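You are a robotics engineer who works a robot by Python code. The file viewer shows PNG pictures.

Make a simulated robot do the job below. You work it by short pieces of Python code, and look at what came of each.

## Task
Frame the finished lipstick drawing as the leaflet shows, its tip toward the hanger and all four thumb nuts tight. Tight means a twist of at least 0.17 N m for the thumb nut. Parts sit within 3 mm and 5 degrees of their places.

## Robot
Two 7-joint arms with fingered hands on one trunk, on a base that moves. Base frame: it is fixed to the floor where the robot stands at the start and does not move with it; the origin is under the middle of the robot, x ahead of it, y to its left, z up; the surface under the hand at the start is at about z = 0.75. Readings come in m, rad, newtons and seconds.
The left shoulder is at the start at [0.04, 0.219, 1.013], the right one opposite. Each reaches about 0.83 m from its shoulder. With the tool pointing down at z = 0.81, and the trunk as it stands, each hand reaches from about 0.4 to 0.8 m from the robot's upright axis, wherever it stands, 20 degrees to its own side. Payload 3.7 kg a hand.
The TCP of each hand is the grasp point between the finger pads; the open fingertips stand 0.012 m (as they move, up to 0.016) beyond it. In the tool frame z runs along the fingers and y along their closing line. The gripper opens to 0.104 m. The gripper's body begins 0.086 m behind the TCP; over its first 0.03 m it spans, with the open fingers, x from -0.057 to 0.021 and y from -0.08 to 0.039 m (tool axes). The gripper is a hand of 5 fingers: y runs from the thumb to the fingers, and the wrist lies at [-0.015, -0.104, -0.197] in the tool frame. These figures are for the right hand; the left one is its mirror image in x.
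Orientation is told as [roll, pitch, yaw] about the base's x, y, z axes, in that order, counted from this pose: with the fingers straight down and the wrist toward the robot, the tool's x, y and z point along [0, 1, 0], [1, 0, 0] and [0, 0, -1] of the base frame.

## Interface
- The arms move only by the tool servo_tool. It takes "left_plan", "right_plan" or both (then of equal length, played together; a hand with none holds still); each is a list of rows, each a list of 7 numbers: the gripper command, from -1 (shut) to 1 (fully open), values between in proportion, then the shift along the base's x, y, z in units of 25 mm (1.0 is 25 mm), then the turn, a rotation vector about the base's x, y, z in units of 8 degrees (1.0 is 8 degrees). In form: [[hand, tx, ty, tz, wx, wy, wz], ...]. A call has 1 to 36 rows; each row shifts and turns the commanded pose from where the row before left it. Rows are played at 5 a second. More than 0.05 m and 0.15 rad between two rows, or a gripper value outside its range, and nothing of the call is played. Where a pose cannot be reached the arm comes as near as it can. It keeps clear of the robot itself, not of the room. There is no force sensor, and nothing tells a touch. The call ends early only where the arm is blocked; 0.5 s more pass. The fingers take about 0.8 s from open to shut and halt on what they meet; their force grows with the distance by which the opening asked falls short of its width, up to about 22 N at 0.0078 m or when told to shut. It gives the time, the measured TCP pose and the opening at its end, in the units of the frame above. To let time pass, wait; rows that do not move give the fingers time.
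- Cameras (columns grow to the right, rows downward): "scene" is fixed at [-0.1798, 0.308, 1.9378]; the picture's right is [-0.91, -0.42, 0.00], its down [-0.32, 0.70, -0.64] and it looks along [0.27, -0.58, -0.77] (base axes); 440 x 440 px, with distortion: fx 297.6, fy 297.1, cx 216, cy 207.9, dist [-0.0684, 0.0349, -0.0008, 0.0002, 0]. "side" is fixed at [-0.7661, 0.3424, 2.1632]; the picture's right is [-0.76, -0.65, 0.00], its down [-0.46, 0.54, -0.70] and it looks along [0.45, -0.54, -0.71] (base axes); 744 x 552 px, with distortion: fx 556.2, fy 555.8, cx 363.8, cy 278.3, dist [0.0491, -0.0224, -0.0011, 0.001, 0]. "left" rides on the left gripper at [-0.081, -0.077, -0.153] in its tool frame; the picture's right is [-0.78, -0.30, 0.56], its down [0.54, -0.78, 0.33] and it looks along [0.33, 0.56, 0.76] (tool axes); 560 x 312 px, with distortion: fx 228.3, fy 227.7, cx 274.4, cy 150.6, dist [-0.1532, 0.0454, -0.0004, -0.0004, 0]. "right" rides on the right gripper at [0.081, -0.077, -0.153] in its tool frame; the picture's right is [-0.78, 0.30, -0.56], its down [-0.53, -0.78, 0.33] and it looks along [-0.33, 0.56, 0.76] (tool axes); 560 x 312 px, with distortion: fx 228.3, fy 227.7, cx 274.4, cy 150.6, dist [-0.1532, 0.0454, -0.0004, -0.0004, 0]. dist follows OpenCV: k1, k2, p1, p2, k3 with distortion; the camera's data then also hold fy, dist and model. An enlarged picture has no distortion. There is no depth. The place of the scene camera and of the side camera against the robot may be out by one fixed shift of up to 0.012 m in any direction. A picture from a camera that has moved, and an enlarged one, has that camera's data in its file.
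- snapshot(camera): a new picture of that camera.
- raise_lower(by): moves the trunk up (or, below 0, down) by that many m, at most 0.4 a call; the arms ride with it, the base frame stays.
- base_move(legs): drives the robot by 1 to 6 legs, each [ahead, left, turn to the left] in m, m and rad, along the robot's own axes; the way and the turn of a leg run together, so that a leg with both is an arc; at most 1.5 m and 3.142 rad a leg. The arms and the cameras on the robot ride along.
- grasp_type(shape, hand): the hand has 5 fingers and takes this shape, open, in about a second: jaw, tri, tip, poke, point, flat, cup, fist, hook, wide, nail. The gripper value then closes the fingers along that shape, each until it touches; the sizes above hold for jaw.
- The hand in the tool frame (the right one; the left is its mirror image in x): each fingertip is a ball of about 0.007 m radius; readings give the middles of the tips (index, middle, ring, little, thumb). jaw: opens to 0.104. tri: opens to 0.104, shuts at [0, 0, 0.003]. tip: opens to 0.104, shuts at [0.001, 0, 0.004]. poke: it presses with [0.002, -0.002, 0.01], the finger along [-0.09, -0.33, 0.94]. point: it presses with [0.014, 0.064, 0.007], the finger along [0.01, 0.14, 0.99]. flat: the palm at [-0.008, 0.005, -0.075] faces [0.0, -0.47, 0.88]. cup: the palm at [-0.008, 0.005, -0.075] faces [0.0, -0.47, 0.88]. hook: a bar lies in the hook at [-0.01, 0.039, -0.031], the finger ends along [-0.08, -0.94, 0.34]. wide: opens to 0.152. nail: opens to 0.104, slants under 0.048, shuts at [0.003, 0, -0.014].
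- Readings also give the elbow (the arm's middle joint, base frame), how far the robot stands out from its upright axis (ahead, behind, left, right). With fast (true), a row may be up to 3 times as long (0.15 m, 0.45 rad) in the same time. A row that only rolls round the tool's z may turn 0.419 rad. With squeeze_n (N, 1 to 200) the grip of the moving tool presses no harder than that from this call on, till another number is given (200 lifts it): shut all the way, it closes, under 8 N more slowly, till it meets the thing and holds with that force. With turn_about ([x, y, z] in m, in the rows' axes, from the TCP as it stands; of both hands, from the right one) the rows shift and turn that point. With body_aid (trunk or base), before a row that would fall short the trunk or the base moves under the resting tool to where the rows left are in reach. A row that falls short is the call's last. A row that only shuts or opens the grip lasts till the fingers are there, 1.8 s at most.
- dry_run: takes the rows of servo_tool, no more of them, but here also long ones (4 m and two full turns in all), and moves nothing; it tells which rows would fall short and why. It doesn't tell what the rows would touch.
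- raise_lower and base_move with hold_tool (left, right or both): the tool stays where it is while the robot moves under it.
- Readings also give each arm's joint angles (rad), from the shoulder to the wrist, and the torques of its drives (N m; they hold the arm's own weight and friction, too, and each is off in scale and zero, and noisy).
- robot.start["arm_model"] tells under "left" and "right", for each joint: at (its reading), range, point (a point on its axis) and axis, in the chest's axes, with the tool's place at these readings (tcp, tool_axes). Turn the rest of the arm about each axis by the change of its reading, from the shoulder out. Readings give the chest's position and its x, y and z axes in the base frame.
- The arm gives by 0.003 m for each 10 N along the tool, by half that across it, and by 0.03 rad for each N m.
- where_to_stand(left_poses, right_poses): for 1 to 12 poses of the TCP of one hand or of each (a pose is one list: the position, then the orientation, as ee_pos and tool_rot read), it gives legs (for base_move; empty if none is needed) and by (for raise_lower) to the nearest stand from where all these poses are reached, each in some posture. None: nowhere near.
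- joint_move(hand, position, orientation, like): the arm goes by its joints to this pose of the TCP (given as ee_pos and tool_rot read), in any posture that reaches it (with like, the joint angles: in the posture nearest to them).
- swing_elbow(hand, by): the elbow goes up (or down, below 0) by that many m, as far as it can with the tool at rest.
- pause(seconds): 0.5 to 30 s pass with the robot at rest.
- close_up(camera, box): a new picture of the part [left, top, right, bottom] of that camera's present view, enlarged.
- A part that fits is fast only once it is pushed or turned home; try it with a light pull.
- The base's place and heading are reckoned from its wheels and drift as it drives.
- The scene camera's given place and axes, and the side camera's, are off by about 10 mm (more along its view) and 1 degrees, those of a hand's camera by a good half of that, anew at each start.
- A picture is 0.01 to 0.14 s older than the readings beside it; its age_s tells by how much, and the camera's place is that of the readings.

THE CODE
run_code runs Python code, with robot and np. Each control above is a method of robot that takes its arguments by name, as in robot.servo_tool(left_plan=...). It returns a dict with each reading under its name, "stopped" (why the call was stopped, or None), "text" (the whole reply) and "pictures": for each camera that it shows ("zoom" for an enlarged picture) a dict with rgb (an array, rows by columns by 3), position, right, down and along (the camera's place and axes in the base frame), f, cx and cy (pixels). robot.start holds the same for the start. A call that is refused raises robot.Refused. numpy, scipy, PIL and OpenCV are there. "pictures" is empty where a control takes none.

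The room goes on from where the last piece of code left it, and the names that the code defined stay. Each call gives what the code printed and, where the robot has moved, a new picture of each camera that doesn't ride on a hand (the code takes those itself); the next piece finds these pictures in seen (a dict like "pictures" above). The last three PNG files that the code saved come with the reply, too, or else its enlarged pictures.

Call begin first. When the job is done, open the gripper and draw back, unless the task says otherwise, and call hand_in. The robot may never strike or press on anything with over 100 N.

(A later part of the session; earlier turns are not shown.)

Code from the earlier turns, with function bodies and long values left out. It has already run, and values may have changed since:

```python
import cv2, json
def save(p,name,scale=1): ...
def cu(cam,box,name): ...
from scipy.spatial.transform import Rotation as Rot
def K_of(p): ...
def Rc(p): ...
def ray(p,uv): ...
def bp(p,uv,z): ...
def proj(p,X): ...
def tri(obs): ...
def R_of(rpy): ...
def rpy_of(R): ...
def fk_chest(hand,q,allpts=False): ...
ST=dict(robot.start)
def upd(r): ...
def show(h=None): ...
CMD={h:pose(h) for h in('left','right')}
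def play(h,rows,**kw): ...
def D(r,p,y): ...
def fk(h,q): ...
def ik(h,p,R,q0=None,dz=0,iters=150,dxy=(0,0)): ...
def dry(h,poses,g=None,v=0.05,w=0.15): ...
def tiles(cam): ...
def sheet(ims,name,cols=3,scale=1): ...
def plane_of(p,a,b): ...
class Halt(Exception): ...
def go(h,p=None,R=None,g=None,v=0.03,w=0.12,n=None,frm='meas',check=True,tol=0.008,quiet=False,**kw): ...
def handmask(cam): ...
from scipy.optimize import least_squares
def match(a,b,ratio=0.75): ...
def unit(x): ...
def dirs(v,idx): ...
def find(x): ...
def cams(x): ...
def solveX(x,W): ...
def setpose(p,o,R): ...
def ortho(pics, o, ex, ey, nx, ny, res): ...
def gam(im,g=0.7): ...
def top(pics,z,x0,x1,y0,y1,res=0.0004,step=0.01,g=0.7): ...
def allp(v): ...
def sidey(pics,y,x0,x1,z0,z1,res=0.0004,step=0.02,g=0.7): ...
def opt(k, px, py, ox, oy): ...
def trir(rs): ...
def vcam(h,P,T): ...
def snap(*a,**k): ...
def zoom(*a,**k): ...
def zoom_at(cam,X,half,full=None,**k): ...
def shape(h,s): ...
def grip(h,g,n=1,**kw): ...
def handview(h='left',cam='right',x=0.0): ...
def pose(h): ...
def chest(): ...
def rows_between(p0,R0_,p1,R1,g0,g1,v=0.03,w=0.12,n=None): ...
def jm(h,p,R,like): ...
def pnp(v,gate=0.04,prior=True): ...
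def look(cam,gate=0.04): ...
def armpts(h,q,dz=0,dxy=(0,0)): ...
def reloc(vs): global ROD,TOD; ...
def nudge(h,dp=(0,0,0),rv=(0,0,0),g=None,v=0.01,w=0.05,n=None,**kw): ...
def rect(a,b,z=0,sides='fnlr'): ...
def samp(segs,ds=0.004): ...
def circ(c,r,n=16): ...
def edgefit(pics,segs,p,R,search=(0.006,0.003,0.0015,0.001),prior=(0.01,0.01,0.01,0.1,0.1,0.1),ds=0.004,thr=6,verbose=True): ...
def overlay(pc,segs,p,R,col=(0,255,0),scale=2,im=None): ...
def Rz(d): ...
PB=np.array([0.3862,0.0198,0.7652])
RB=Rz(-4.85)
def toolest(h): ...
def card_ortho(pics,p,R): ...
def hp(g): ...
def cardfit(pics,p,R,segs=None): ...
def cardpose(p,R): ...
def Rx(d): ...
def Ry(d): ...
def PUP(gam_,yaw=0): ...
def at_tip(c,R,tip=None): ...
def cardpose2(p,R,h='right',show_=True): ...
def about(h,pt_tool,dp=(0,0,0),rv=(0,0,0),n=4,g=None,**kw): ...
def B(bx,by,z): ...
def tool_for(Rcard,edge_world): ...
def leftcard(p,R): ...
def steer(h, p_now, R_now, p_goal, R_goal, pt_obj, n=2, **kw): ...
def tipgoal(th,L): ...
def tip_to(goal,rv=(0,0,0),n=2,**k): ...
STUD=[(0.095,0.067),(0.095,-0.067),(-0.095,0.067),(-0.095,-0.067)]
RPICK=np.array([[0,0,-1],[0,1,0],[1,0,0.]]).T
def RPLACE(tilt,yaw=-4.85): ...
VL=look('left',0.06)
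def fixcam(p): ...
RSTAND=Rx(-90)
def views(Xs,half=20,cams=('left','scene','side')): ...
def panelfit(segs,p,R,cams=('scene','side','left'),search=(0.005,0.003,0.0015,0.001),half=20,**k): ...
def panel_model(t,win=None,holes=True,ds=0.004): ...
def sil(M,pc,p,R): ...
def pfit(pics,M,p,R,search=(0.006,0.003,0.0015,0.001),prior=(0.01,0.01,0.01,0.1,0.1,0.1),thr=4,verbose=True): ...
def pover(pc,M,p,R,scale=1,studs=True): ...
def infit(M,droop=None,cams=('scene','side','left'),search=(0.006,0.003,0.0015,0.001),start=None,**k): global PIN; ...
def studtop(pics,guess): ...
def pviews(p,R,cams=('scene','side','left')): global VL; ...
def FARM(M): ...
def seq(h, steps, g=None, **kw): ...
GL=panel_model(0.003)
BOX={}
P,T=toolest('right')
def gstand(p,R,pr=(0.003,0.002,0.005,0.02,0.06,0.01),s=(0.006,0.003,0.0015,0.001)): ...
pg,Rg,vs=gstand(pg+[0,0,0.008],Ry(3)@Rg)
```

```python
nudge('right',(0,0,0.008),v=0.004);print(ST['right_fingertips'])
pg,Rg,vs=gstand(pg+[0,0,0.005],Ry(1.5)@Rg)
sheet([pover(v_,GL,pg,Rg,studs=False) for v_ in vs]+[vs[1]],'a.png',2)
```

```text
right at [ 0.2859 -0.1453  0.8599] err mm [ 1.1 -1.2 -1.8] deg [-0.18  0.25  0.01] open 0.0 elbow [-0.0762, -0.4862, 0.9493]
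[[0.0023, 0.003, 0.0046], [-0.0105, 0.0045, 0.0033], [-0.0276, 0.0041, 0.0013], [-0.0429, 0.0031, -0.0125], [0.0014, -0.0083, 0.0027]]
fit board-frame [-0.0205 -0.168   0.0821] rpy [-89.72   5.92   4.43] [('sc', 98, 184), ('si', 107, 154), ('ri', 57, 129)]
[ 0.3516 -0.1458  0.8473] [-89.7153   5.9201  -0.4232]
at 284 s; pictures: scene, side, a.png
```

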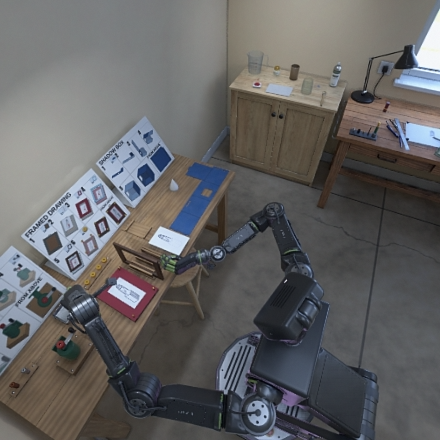

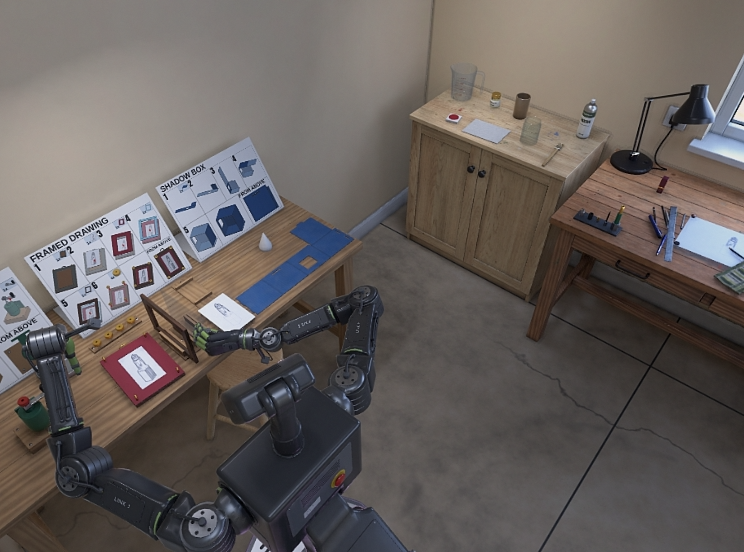

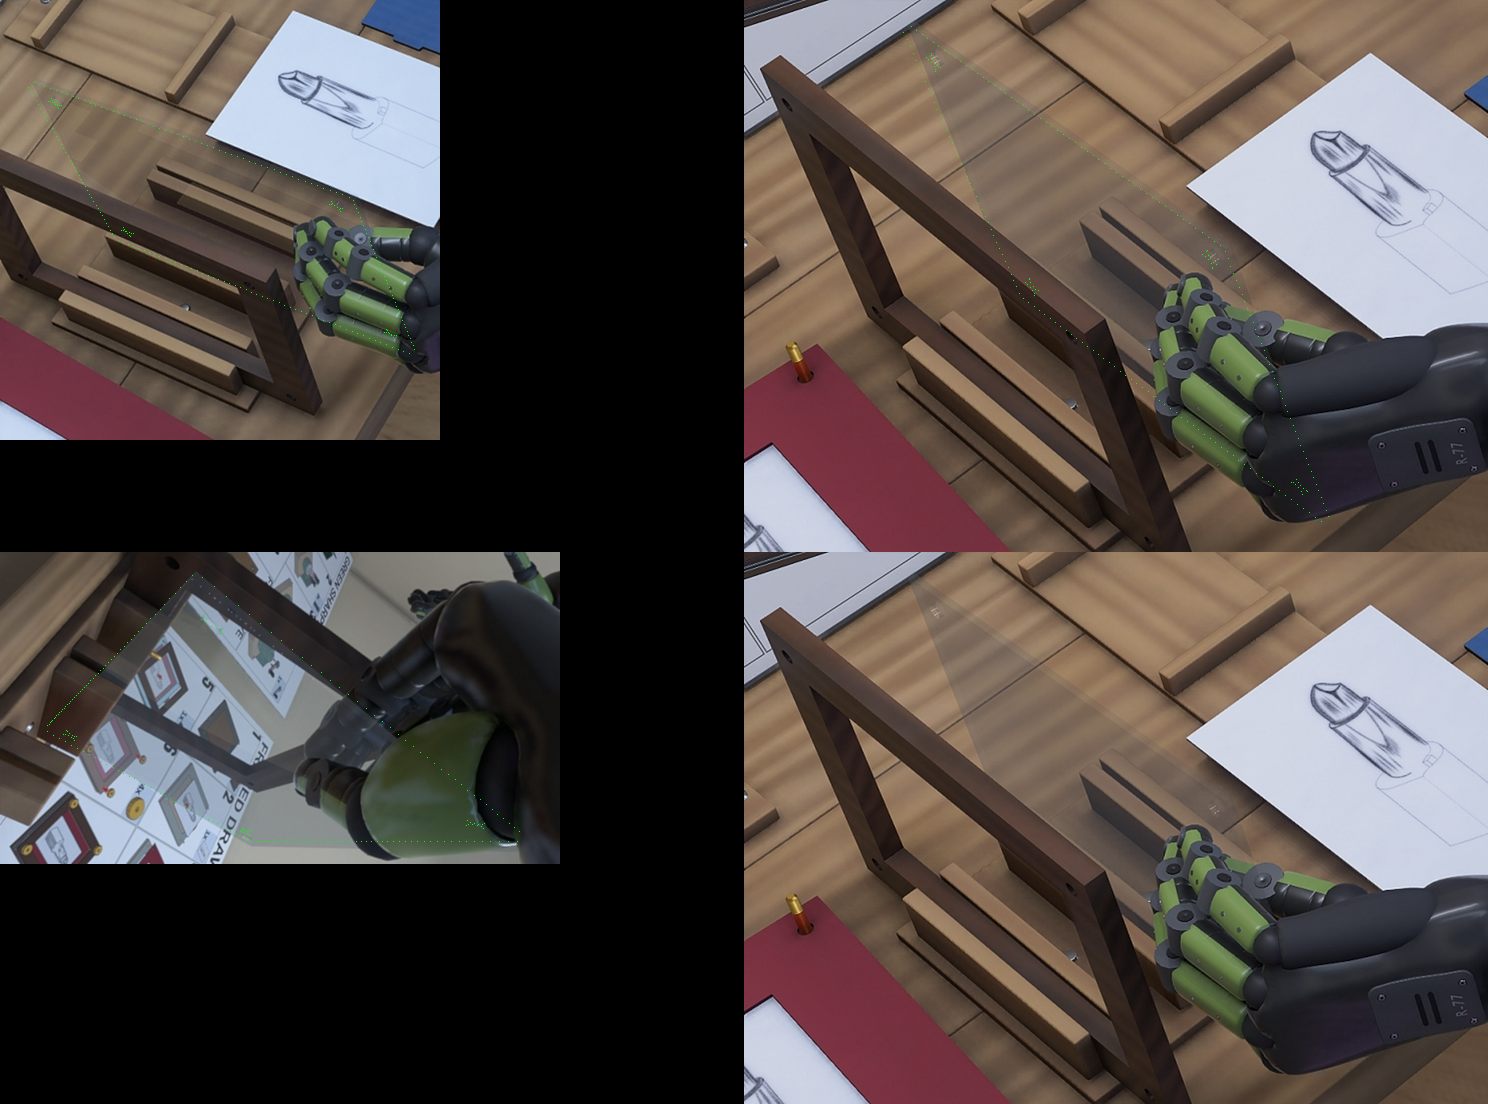

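```python
nudge('right',(0,0,0.008),v=0.004);print(ST['right_fingertips'])
pg,Rg,vs=gstand(pg+[0,0,0.006],Ry(1)@Rg)
upd(robot.pause(seconds=2));print(ST['right_fingertips'])
pg,Rg,vs=gstand(pg,Rg)
sheet([pover(v_,GL,pg,Rg,studs=False) for v_ in vs]+[vs[1]],'a.png',2)
```

```text
right at [ 0.2858 -0.1442  0.8685] err mm [ 1.  -0.1 -1.2] deg [-0.06  0.14  0.18] open 0.0 elbow [-0.0772, -0.4871, 0.9561]
[[0.0023, 0.003, 0.0046], [-0.0105, 0.0045, 0.0033], [-0.0276, 0.0041, 0.0013], [-0.0429, 0.0031, -0.0125], [0.0002, -0.0084, 0.0034]]
fit board-frame [-0.0207 -0.1684  0.0871] rpy [-89.03   6.67   4.32] [('sc', 104, 191), ('si', 96, 147), ('ri', 68, 126)]
[ 0.3513 -0.1462  0.8523] [-89.0346   6.666   -0.5339]
[[0.0064, 0.0048, 0.0042], [-0.0105, 0.0045, 0.0033], [-0.028, 0.004, 0.0007], [-0.0429, 0.0031, -0.0125], [0.0002, -0.0084, 0.0034]]
fit board-frame [-0.021  -0.1681  0.0866] rpy [-89.26   6.54   4.29] [('sc', 99, 200), ('si', 98, 148), ('ri', 74, 119)]
[ 0.3511 -0.1459  0.8518] [-89.2622   6.5362  -0.5603]
at 287 s; pictures: scene, side, a.png
```

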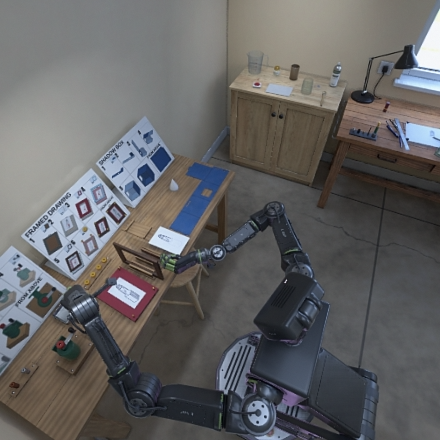

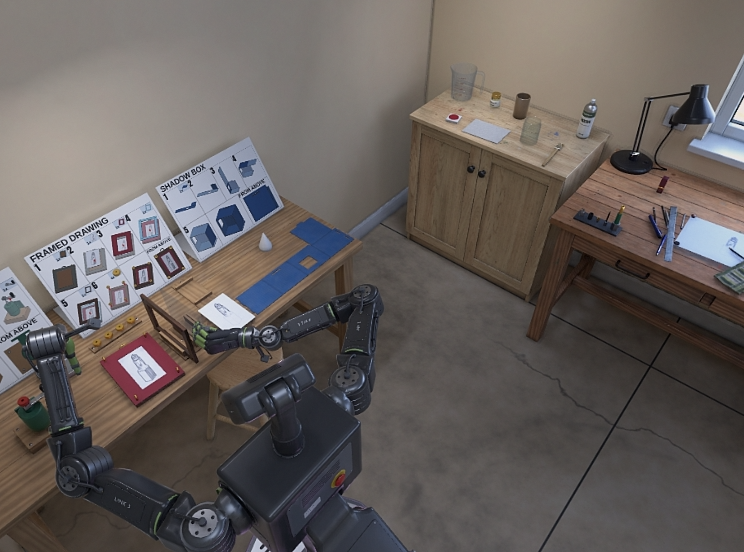

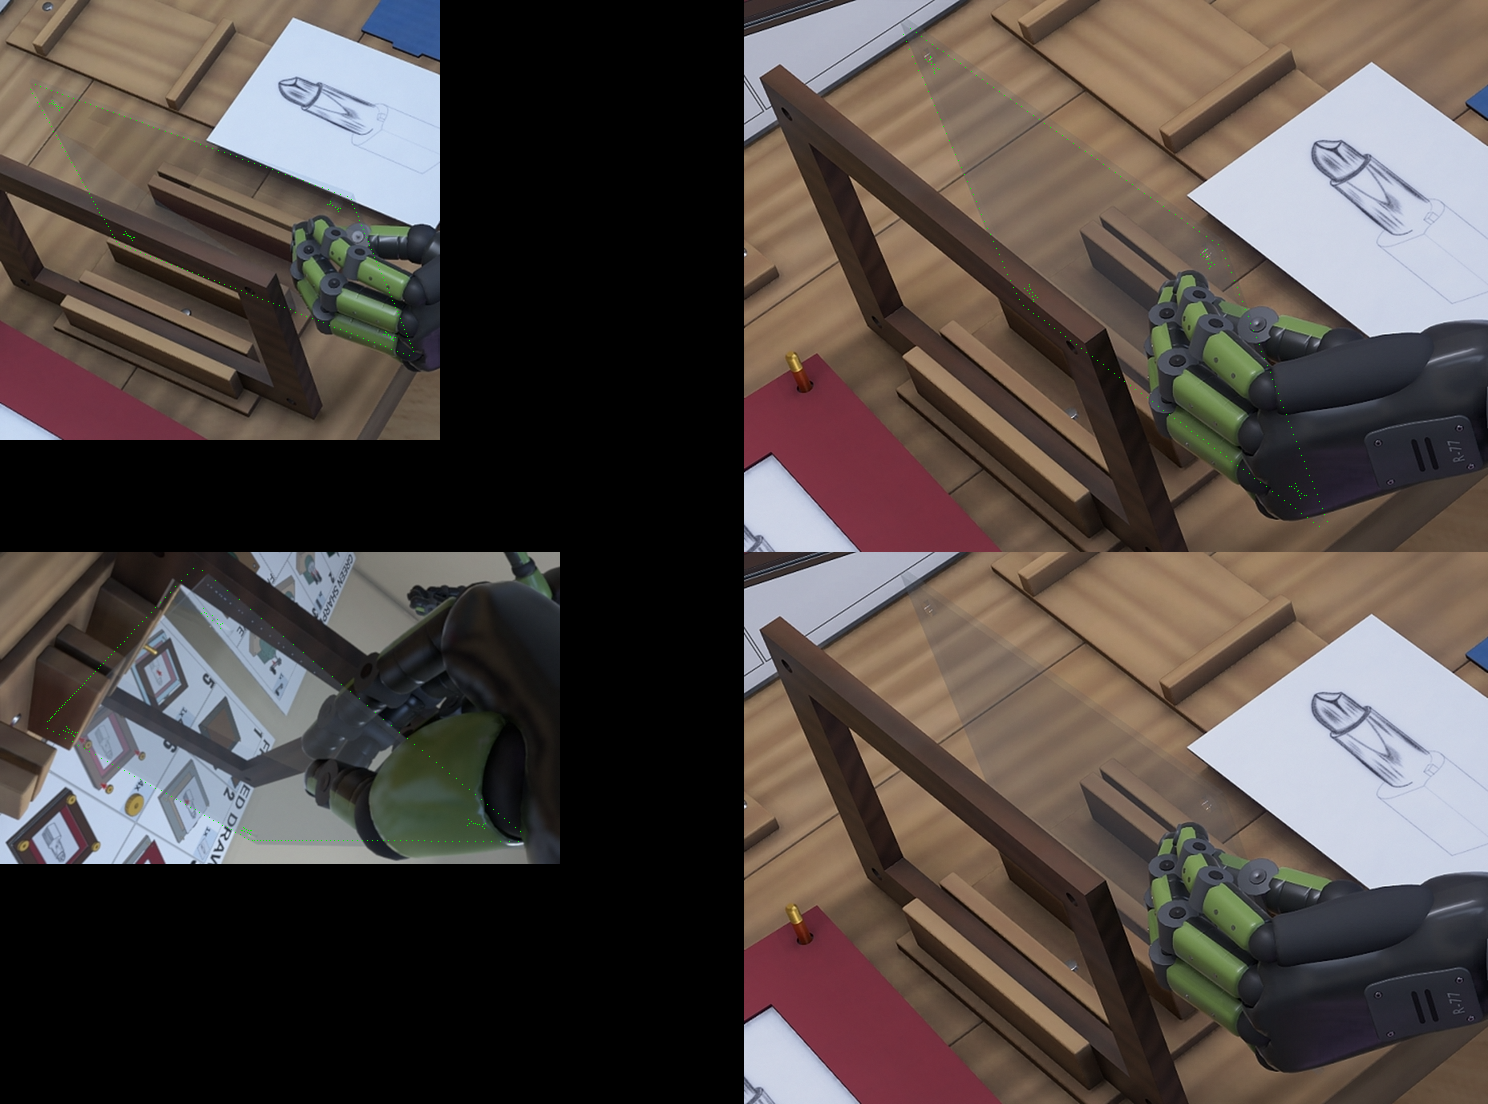

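```python
def stretch(im,lo=1,hi=99):
    im=np.asarray(im).astype(np.float32);a,b=np.percentile(im,lo,axis=(0,1)),np.percentile(im,hi,axis=(0,1));return np.clip((im-a)/(b-a+1e-6)*255,0,255).astype(np.uint8)
def crop(pc,X,r=40,s=5,marks=()):
    u,w=np.round(proj(pc,X)[0]).astype(int);im=np.pad(np.asarray(pc['rgb']),((r,r),(r,r),(0,0)),mode='edge')[w:w+2*r,u:u+2*r]
    im=cv2.resize(stretch(im),None,fx=s,fy=s,interpolation=cv2.INTER_CUBIC)
    for Xm,col in marks:
        for q in (proj(pc,Xm)-[u-r,w-r]+0.5)*s-0.5: cv2.drawMarker(im,(int(q[0]),int(q[1])),col,cv2.MARKER_CROSS,9,1)
    return im
def alt(deg):
    R=Ry(deg)@RSTAND;return np.array([0.2885,-0.1445,0.8685])+R@np.array([0.063,0.005,0]),R
ims=[]
for pc in vs[:2]:
    for a in(0.108,-0.108):
        mk=[([alt(d)[0]+alt(d)[1]@np.array([x_,y_,0]) for x_,y_ in[(a,-0.08),(a*0.095/0.108,-0.067)]],c) for d,c in[(6,(255,0,0)),(8,(0,255,0)),(10,(0,0,255))]]
        ims.append(crop(pc,pg+Rg@np.array([a*0.95,-0.075,0]),marks=mk))
sheet(ims,'a.png',4)
```

```text
at 287 s; pictures: a.png
```

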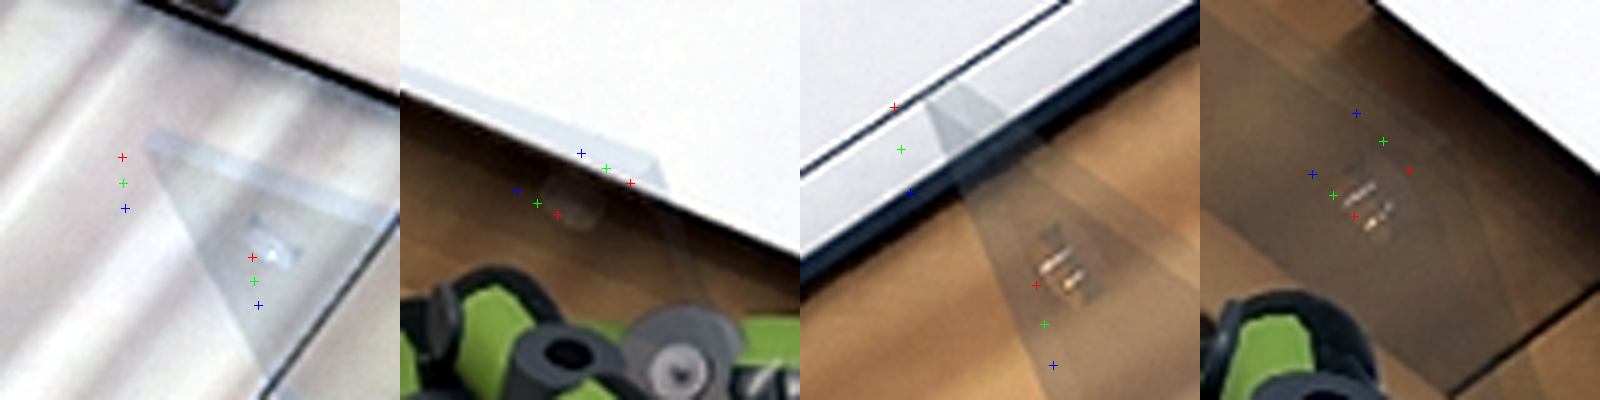

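```python
P,T=toolest('right');PIN=(T.T@(pg+[0,0,0.003]-P),T.T@Rg)
nudge('right',(0,-0.001,0.025),v=0.008)
go('right',(0.28,-0.152,1.05),Ry(-3)@RPICK,frm='cmd',v=0.025)
P,T=toolest('right');pg,Rg,vs=gstand(P+T@PIN[0],T@PIN[1],pr=(0.004,0.004,0.005,0.05,0.06,0.05));print(ST['right_fingertips'])
sheet([pover(v_,GL,pg,Rg,studs=False) for v_ in vs]+[vs[1]],'a.png',2)
```

```text
right at [ 0.2855 -0.1462  0.8963] err mm [ 0.7 -1.1  1.6] deg [0.11 0.14 0.24] open 0.0 elbow [-0.0783, -0.4895, 0.9699]
right at [ 0.2809 -0.1541  1.0508] err mm [ 0.9 -2.1  0.8] deg [ 0.   -0.16  0.1 ] open 0.0 elbow [-0.1019, -0.4903, 1.0633]
fit board-frame [-0.0237 -0.1775  0.2756] rpy [-88.78   2.56   4.72] [('sc', 55, 122), ('si', 51, 86), ('ri', 35, 58)]
[ 0.3475 -0.155   1.0408] [-88.7844   2.5579  -0.1281]
[[0.0035, 0.0079, 0.0047], [-0.0095, 0.0052, 0.0029], [-0.0272, 0.0021, -0.0008], [-0.0428, 0.0035, -0.0132], [-0.0001, -0.0057, 0.0018]]
at 290 s; pictures: scene, side, a.png
```

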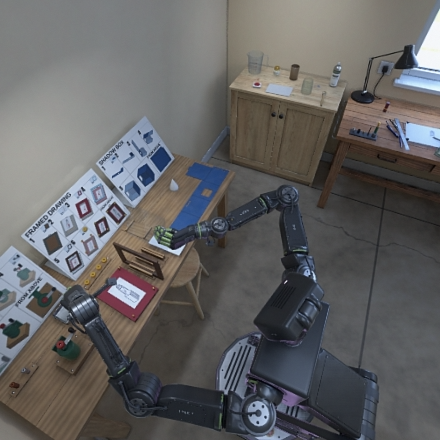

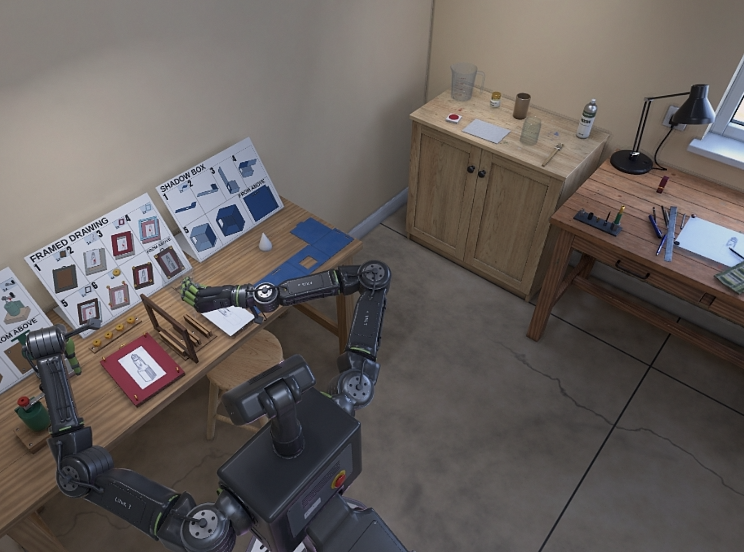

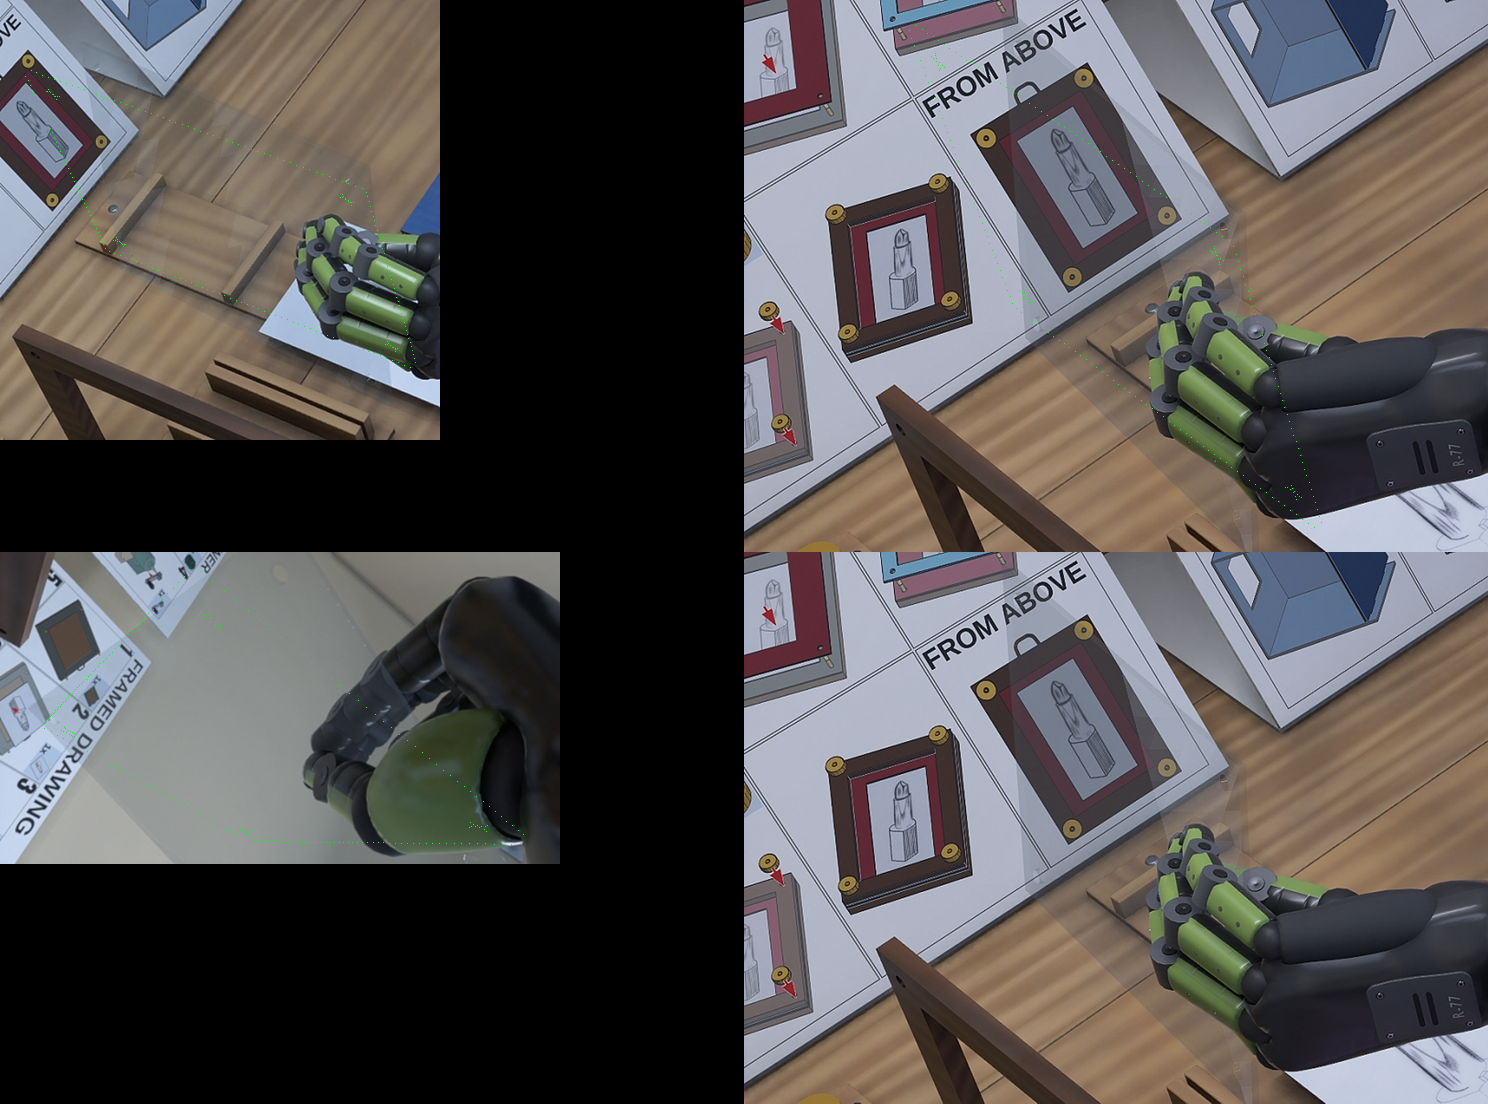

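```python
import inspect
print(pose('right'), pose('left'))
```

```text
(array([ 0.2809, -0.1541,  1.0508]), array([[ 0.0552, -0.0017,  0.9985],
       [ 0.0001,  1.    ,  0.0017],
       [-0.9985, -0.    ,  0.0552]])) (array([0.3843, 0.1618, 0.9806]), array([[ 0.2592,  0.9621,  0.0847],
       [ 0.9658, -0.2585, -0.0196],
       [ 0.003 ,  0.0869, -0.9962]]))
at 290 s; pictures: none, as the robot has not moved
```

```python
a=snap('side');b=snap('scene');c=snap('right');d=snap('left')
save(a,'a.png',1.5);save(c,'c.png',2);save(d,'d.png',2)
```

```text
at 290 s; pictures: a.png, c.png, d.png
```

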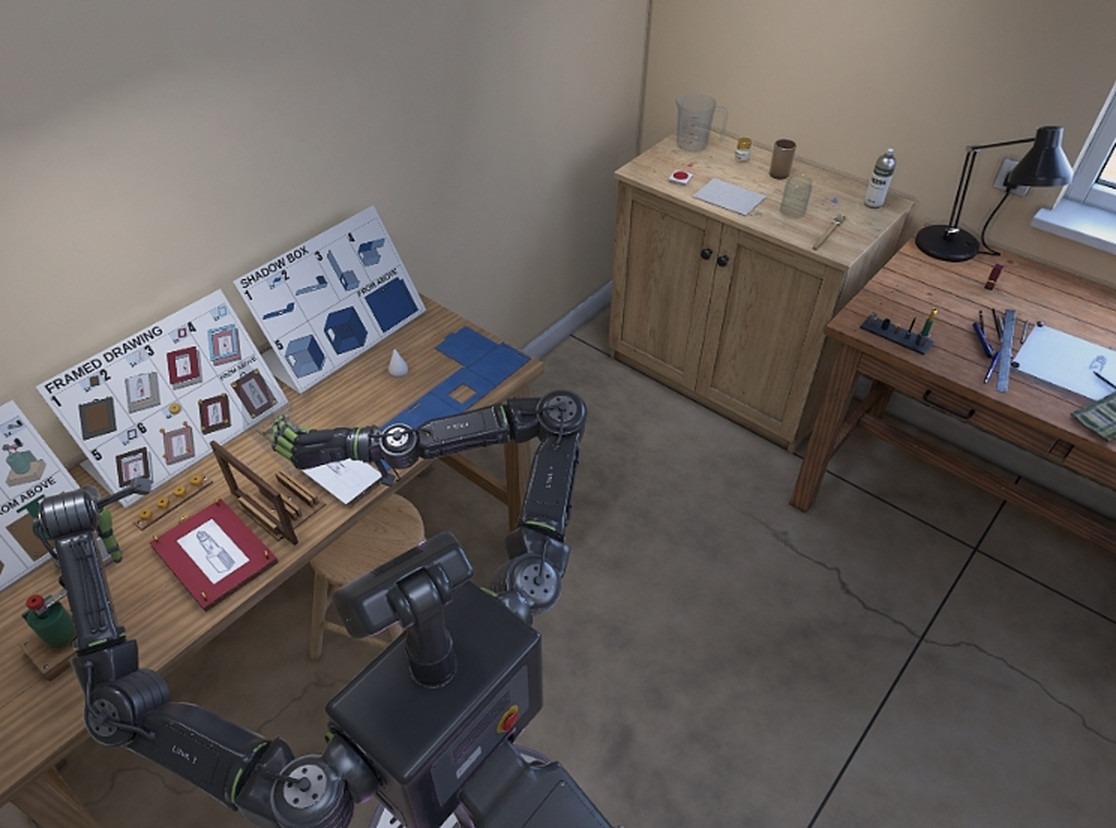

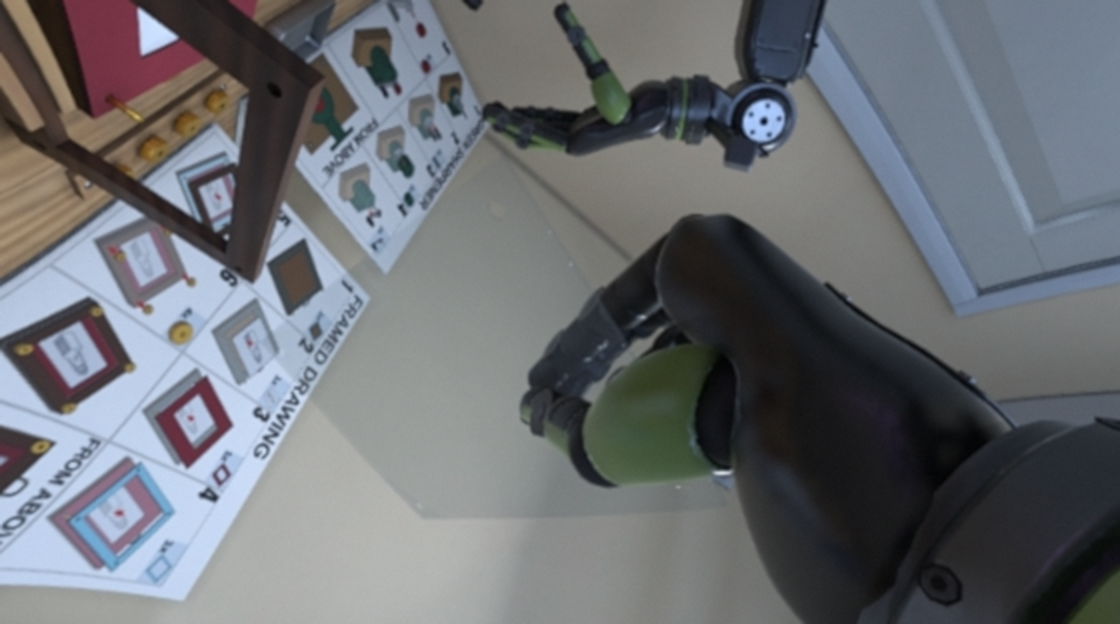

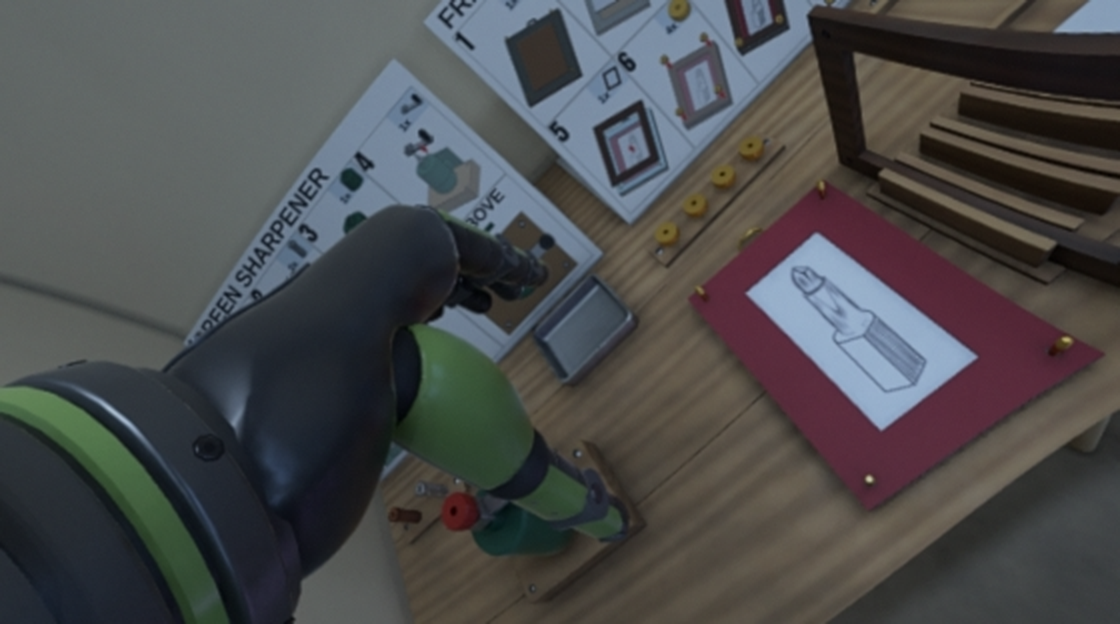

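```python
zr=zoom('right',[110,60,400,280])
print(zr['rgb'].shape)
Xs=np.array([[0.24,-0.2,0.93],[0.48,-0.2,0.93],[0.24,-0.1,1.15],[0.48,-0.2,1.15],[0.48,-0.1,0.93]])
zs=zoom_at('side',Xs,30);zc=zoom_at('scene',Xs,20)
save({'rgb':stretch(zr['rgb'])},'a.png',2);save({'rgb':stretch(zs['rgb'])},'b.png',1.5);save({'rgb':stretch(zc['rgb'])},'c.png',2)
print(zs['rgb'].shape,zc['rgb'].shape)
```

```text
(312, 560, 3)
(552, 744, 3) (440, 440, 3)
at 290 s; pictures: a.png, b.png, c.png
```

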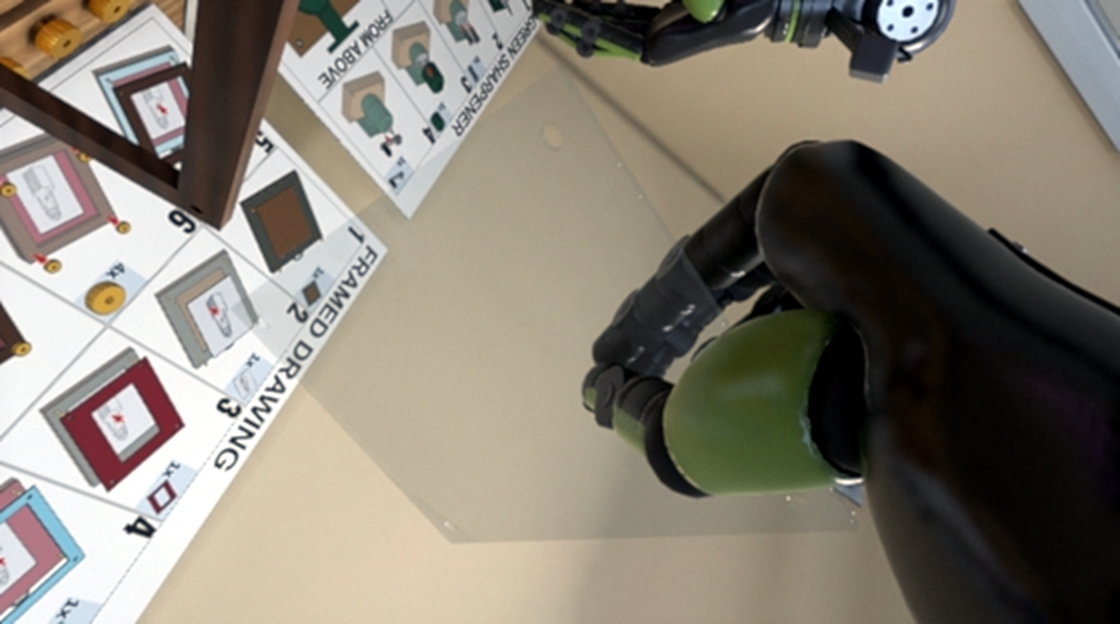

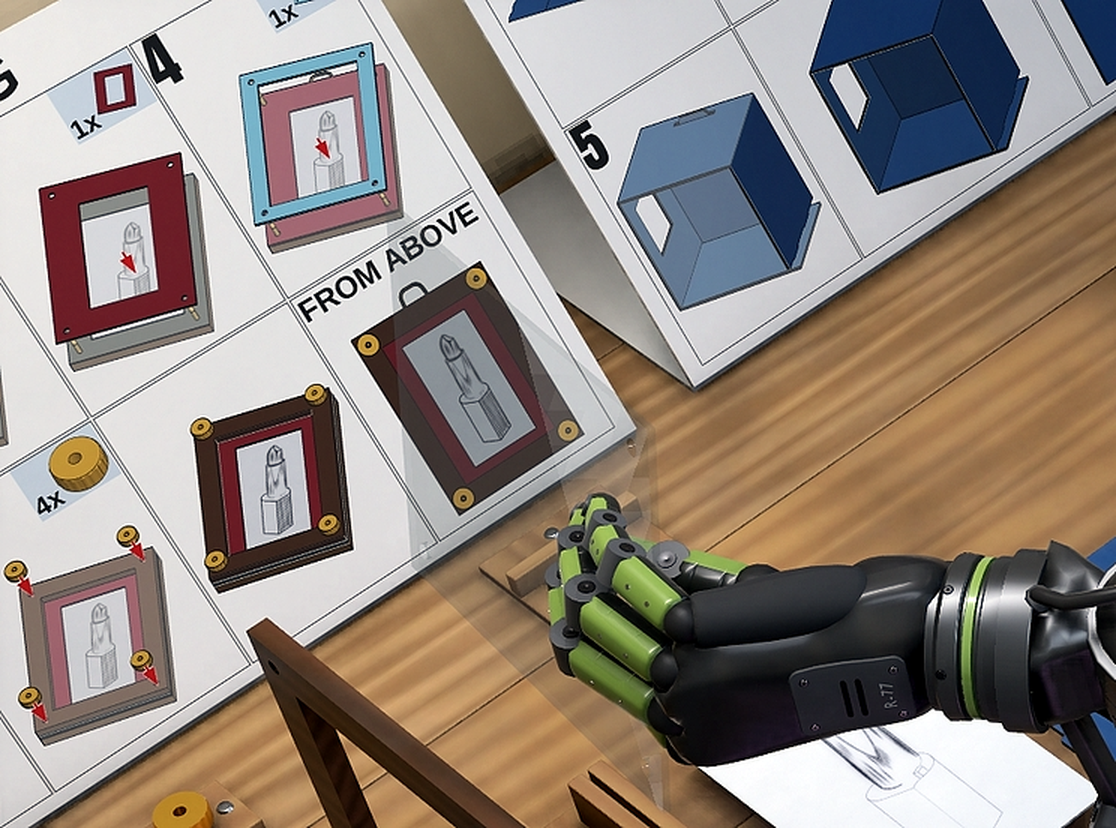

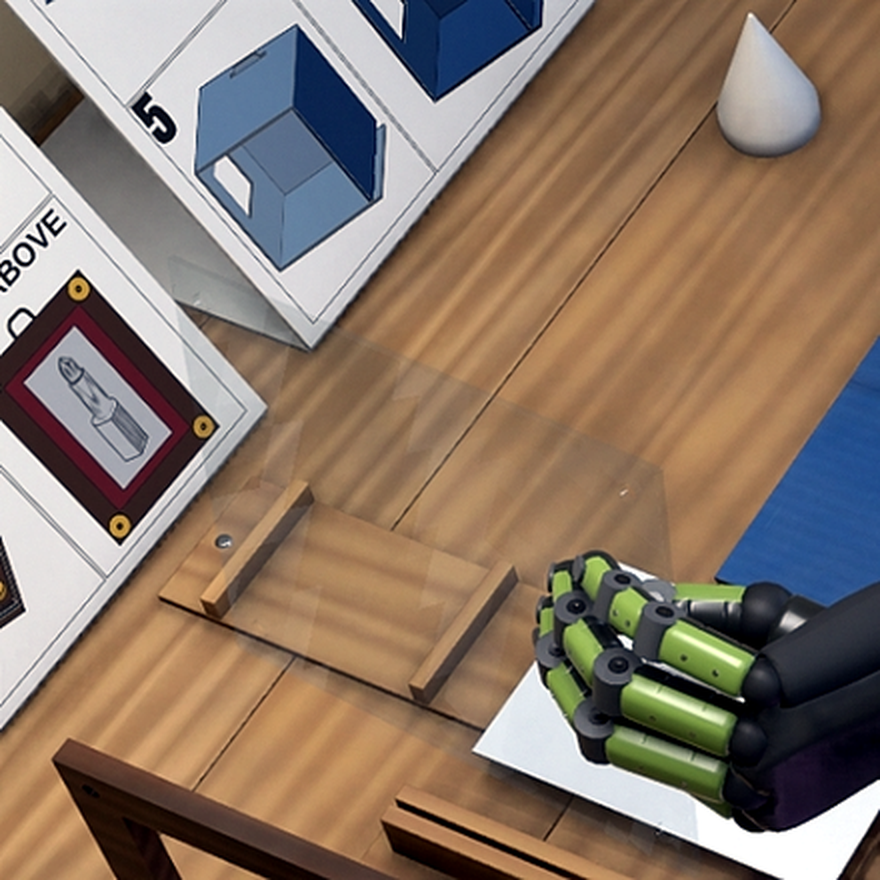

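```python
print(RSTAND)
def cornerfit(obs,p,R,prior=(0.05,0.05,0.05,1,1,1)):
    # obs: (pic, obj point, (u,v) in scaled px, scale)
    def tf(x): return p+x[:3],Rot.from_rotvec(x[3:]).as_matrix()@R
    def res(x):
        pp,RR=tf(x);o=[]
        for pc,Xo,uv,s in obs:
            Xw=pp+RR@np.array(Xo,float);dep=(Xw-pc['position'])@Rc(pc)[:,2]
            o.append((proj(pc,Xw)[0]-((np.array(uv)+0.5)/s-0.5))*dep/pc['f'])
        return np.concatenate(o)
    sol=least_squares(lambda x:np.r_[res(x)/0.001,x/np.array(prior)],np.zeros(6),loss='soft_l1')
    print('res mm',(res(sol.x)*1000).round(1).reshape(-1,2).tolist());return tf(sol.x)
sy=np.sign(RSTAND[2,1]) # object y up or down
FT=(0.108,sy*0.08,0);FB=(0.108,-sy*0.08,0);NT=(-0.108,sy*0.08,0);NB=(-0.108,-sy*0.08,0)
obs=[(zr,NB,(565,68),2),(zr,FB,(236,291),2),(zr,FT,(452,543),2),(zs,FT,(388,218),1.5),(zs,FB,(415,570),1.5),(zs,NT,(655,425),1.5),(zc,FT,(168,257),2),(zc,NT,(663,467),2)]
pg,Rg=cornerfit(obs,np.array([0.345,-0.154,1.04]),RSTAND)
print(pg,np.degrees(Rot.from_matrix(Rg@RSTAND.T).as_rotvec()))
print([ (pg+Rg@np.array(c)).round(3) for c in (FT,FB,NT,NB)])
pg,Rg=pfit([zr,zs,zc],GL,pg,Rg,search=(0.002,0.001),thr=1.5)
print(pg,np.degrees(Rot.from_matrix(Rg@RSTAND.T).as_rotvec()))
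P,T=toolest('right');PIN=(T.T@(pg-P),T.T@Rg);print(PIN)
save({'rgb':pover(zr,GL,pg,Rg,2,False)},'a.png');save({'rgb':pover(zs,GL,pg,Rg,1.5,False)},'b.png')
print({k:ST[k] for k in ST if 'right' in k})
```

```text
[[ 1. -0.  0.]
 [ 0.  0.  1.]
 [-0. -1.  0.]]
res mm [[0.3, -1.2], [-0.2, 3.9], [-0.0, -3.5], [0.6, -4.8], [-0.3, 0.1], [0.8, 0.3], [0.1, 1.0], [-0.9, -1.1]]
[ 0.3442 -0.1589  1.0372] [17.6405  8.1697 -8.6825]
[array([ 0.459, -0.197,  1.095]), array([ 0.441, -0.148,  0.944]), array([ 0.248, -0.17 ,  1.13 ]), array([ 0.229, -0.12 ,  0.979])]
fit board-frame [-0.0259 -0.1819  0.2717] rpy [-73.23   9.01  -2.72] [('ri', 86, 212), ('si', 109, 195), ('sc', 92, 199)]
[ 0.345  -0.1593  1.0369] [17.3087  7.8275 -8.8142]
(array([ 0.0169, -0.0061,  0.0642]), array([[ 0.2105,  0.9383, -0.2744],
       [-0.1324,  0.3055,  0.9429],
       [ 0.9686, -0.1622,  0.1885]]))
{'right_ee_pos': [0.2789, -0.1558, 1.0508], 'right_tool_rot': [-1.626, 0.0, 1.57], 'right_opening': 0.0, 'right_shape': 'jaw', 'right_fingertips': [[0.0035, 0.0079, 0.0047], [-0.0095, 0.0052, 0.0029], [-0.0272, 0.0021, -0.0008], [-0.0428, 0.0035, -0.0132], [-0.0001, -0.0057, 0.0018]], 'right_joint angles': [2.145, 1.072, -1.969, 2.1, 0.051, -0.332, 0.199], 'right_joint torques': [11.14, -4.07, 7.45, -1.96, -0.51, -0.44, -0.18], 'right_elbow': [-0.1019, -0.4903, 1.0633], "right joints allow a turn about the tool's z of": [4.014, -0.524], 'right hand out of reach, approached as far as the arm can': 'row 1 (row 1: joint 7 at its end (1 is at the shoulder); short by 0.003 m and 0.035 rad)'}
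at 290 s; pictures: a.png, b.png
```

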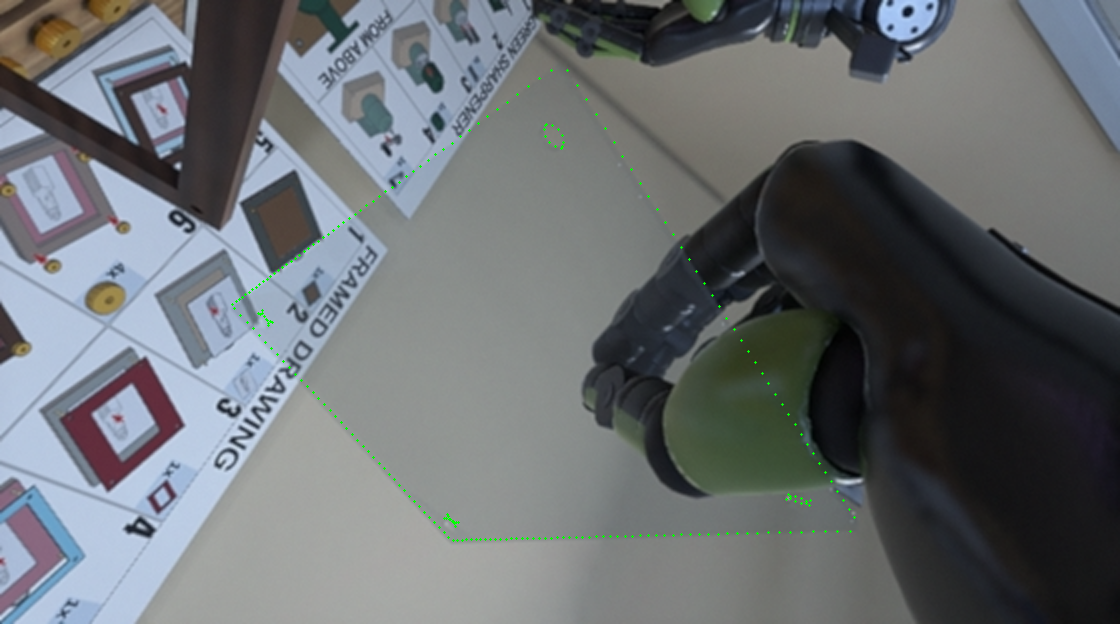

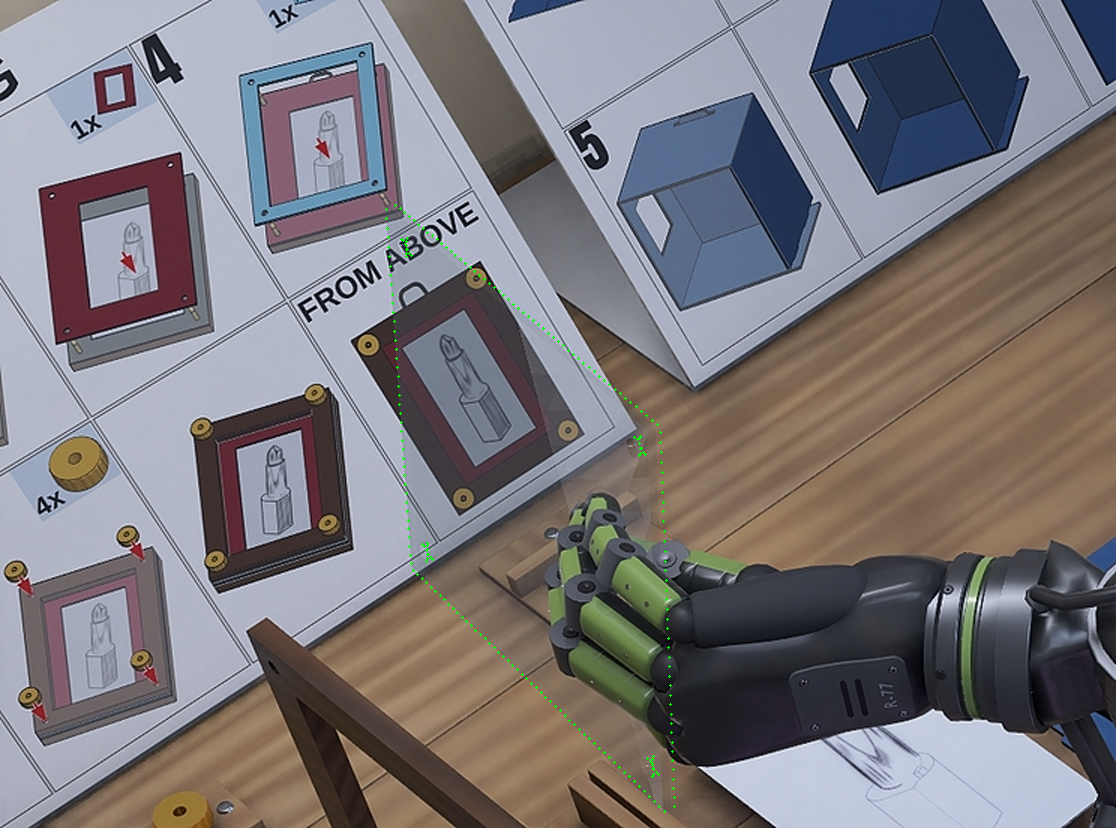

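```python
def gview(p,R,cams=('right','scene','side','left')):
    global VL
    Xs=np.array([p+R@np.array([a*0.108,b*0.08,0]) for a in(1,-1) for b in(1,-1)]+[B(a,b,0.78) for a,b in STUD]*(p[2]<0.88))
    vs=[]
    for c in cams:
        if c=='right': vs.append(zoom_at('right',Xs[:4],60))
        elif c=='left':
            VL=look('left');z=zoom_at('left',Xs,60,full=VL['full']);setpose(z,np.array(VL['full']['position']),Rc(VL['full']));vs.append(z)
        else: vs.append(zoom_at(c,Xs,20))
    return vs
def corners(p,R,M=None): return np.array([p+R@np.array([a*0.108,b*0.08,0]) for a,b in((1,1),(1,-1),(-1,1),(-1,-1))])
def gpred():
    P,T=toolest('right');return P+T@PIN[0],T@PIN[1]
def gfit(cams=('right','scene','side'),search=(0.004,0.002,0.001),thr=1.5,start=None,M=None,prior=(0.01,0.01,0.01,0.1,0.1,0.1)):
    global PIN,pg,Rg,vs
    M=GL if M is None else M
    p,R=gpred() if start is None else start
    vs=gview(p,R,cams);pg,Rg=pfit(vs,M,p,R,search=search,thr=thr,prior=prior)
    P,T=toolest('right');PIN=(T.T@(pg-P),T.T@Rg)
    print(' corners',corners(pg,Rg).round(3).tolist());print(' in tool',PIN[0],Rot.from_matrix(RSTAND.T@RPICK@PIN[1]).as_euler('xyz',degrees=True).round(1))
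    H=np.array([RB.T@(pg+Rg@np.array([a,b,-M['t']/2])-PB)-[a,b,0] for a,b in STUD]);print(' holes-studs',(H*1000).round(1).tolist())
    for i,(v,nm) in enumerate(zip(vs,'abc')): save({'rgb':pover({**v,'rgb':stretch(v['rgb'])},M,pg,Rg,2 if v['rgb'].shape[1]<700 else 1.5,pg[2]<0.9)},nm+'.png')
CMD['right']=pose('right')
nudge('right',(0,0,0.012),v=0.006)
nudge('right',(0.0,0.17,0),v=0.012)
gfit()
```

```text
right at [ 0.2819 -0.1528  1.0641] err mm [1.  1.3 1.3] deg [ 0.   -0.11 -0.06] open 0.0 elbow [-0.1036, -0.4892, 1.0708]
right at [0.2794 0.018  1.0608] err mm [-1.5  2.1 -2. ] deg [-0.11 -0.   -0.06] open 0.0 elbow [-0.0028, -0.3677, 1.1172]
Traceback (most recent call last):
  File "code93", line 26, in <module>
    gfit()
    ~~~~^^
  File "code93", line 18, in gfit
    vs=gview(p,R,cams);pg,Rg=pfit(vs,M,p,R,search=search,thr=thr,prior=prior)
  File "code93", line 3, in gview
    Xs=np.array([p+R@np.array([a*0.108,b*0.08,0]) for a in(1,-1) for b in(1,-1)]+[B(a,b,0.78) for a,b in STUD]*(p[2]<0.88))
                                                                                 ~~~~~~~~~~~~~~~~~~~~~~~~~~~~~^^~~~~~~~~~~
TypeError: can't multiply sequence by non-int of type 'numpy.bool'
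at 295 s; pictures: scene, side
```

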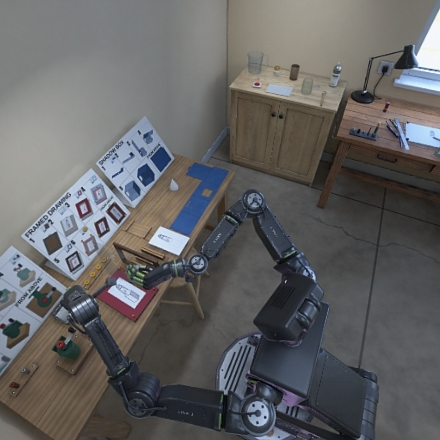

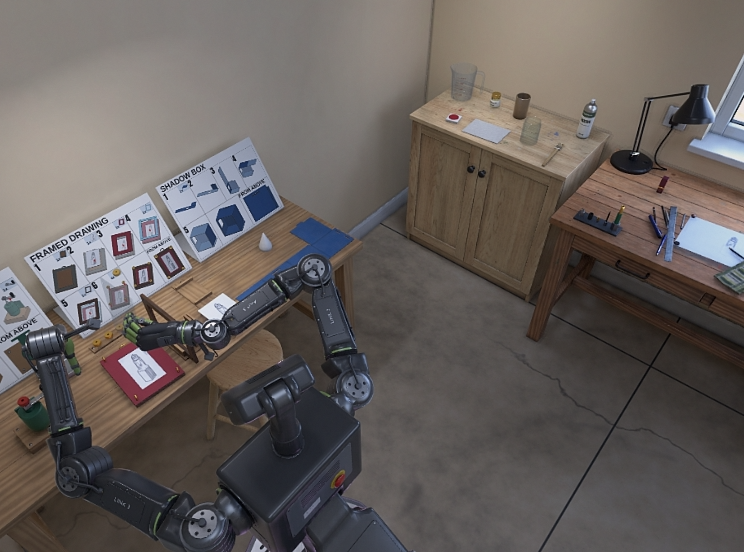

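```python
def gview(p,R,cams=('right','scene','side','left')):
    global VL
    Xs=np.vstack([corners(p,R)]+([np.array([B(a,b,0.78) for a,b in STUD])] if p[2]<0.88 else []))
    vs=[]
    for c in cams:
        if c=='right': vs.append(snap('right'))
        elif c=='left':
            VL=look('left');z=zoom_at('left',Xs,60,full=VL['full']);setpose(z,np.array(VL['full']['position']),Rc(VL['full']));vs.append(z)
        else: vs.append(zoom_at(c,Xs,20))
    return vs
gfit()
```

```text
fit board-frame [-0.0433 -0.0107  0.2833] rpy [-73.8    8.68  -2.54] [('ri', 35, 102), ('sc', 46, 134), ('si', 52, 105)]
 corners [[0.439, 0.023, 0.956], [0.457, -0.025, 1.108], [0.228, 0.05, 0.989], [0.245, 0.003, 1.141]]
 in tool [ 0.0159 -0.0053  0.0628] [17.4  7.4 12. ]
 holes-studs [[-53.4, -64.2, 204.9], [-35.7, 31.6, 332.2], [-51.1, -55.9, 233.6], [-33.3, 39.9, 360.8]]
at 295 s; pictures: a.png, b.png, c.png
```

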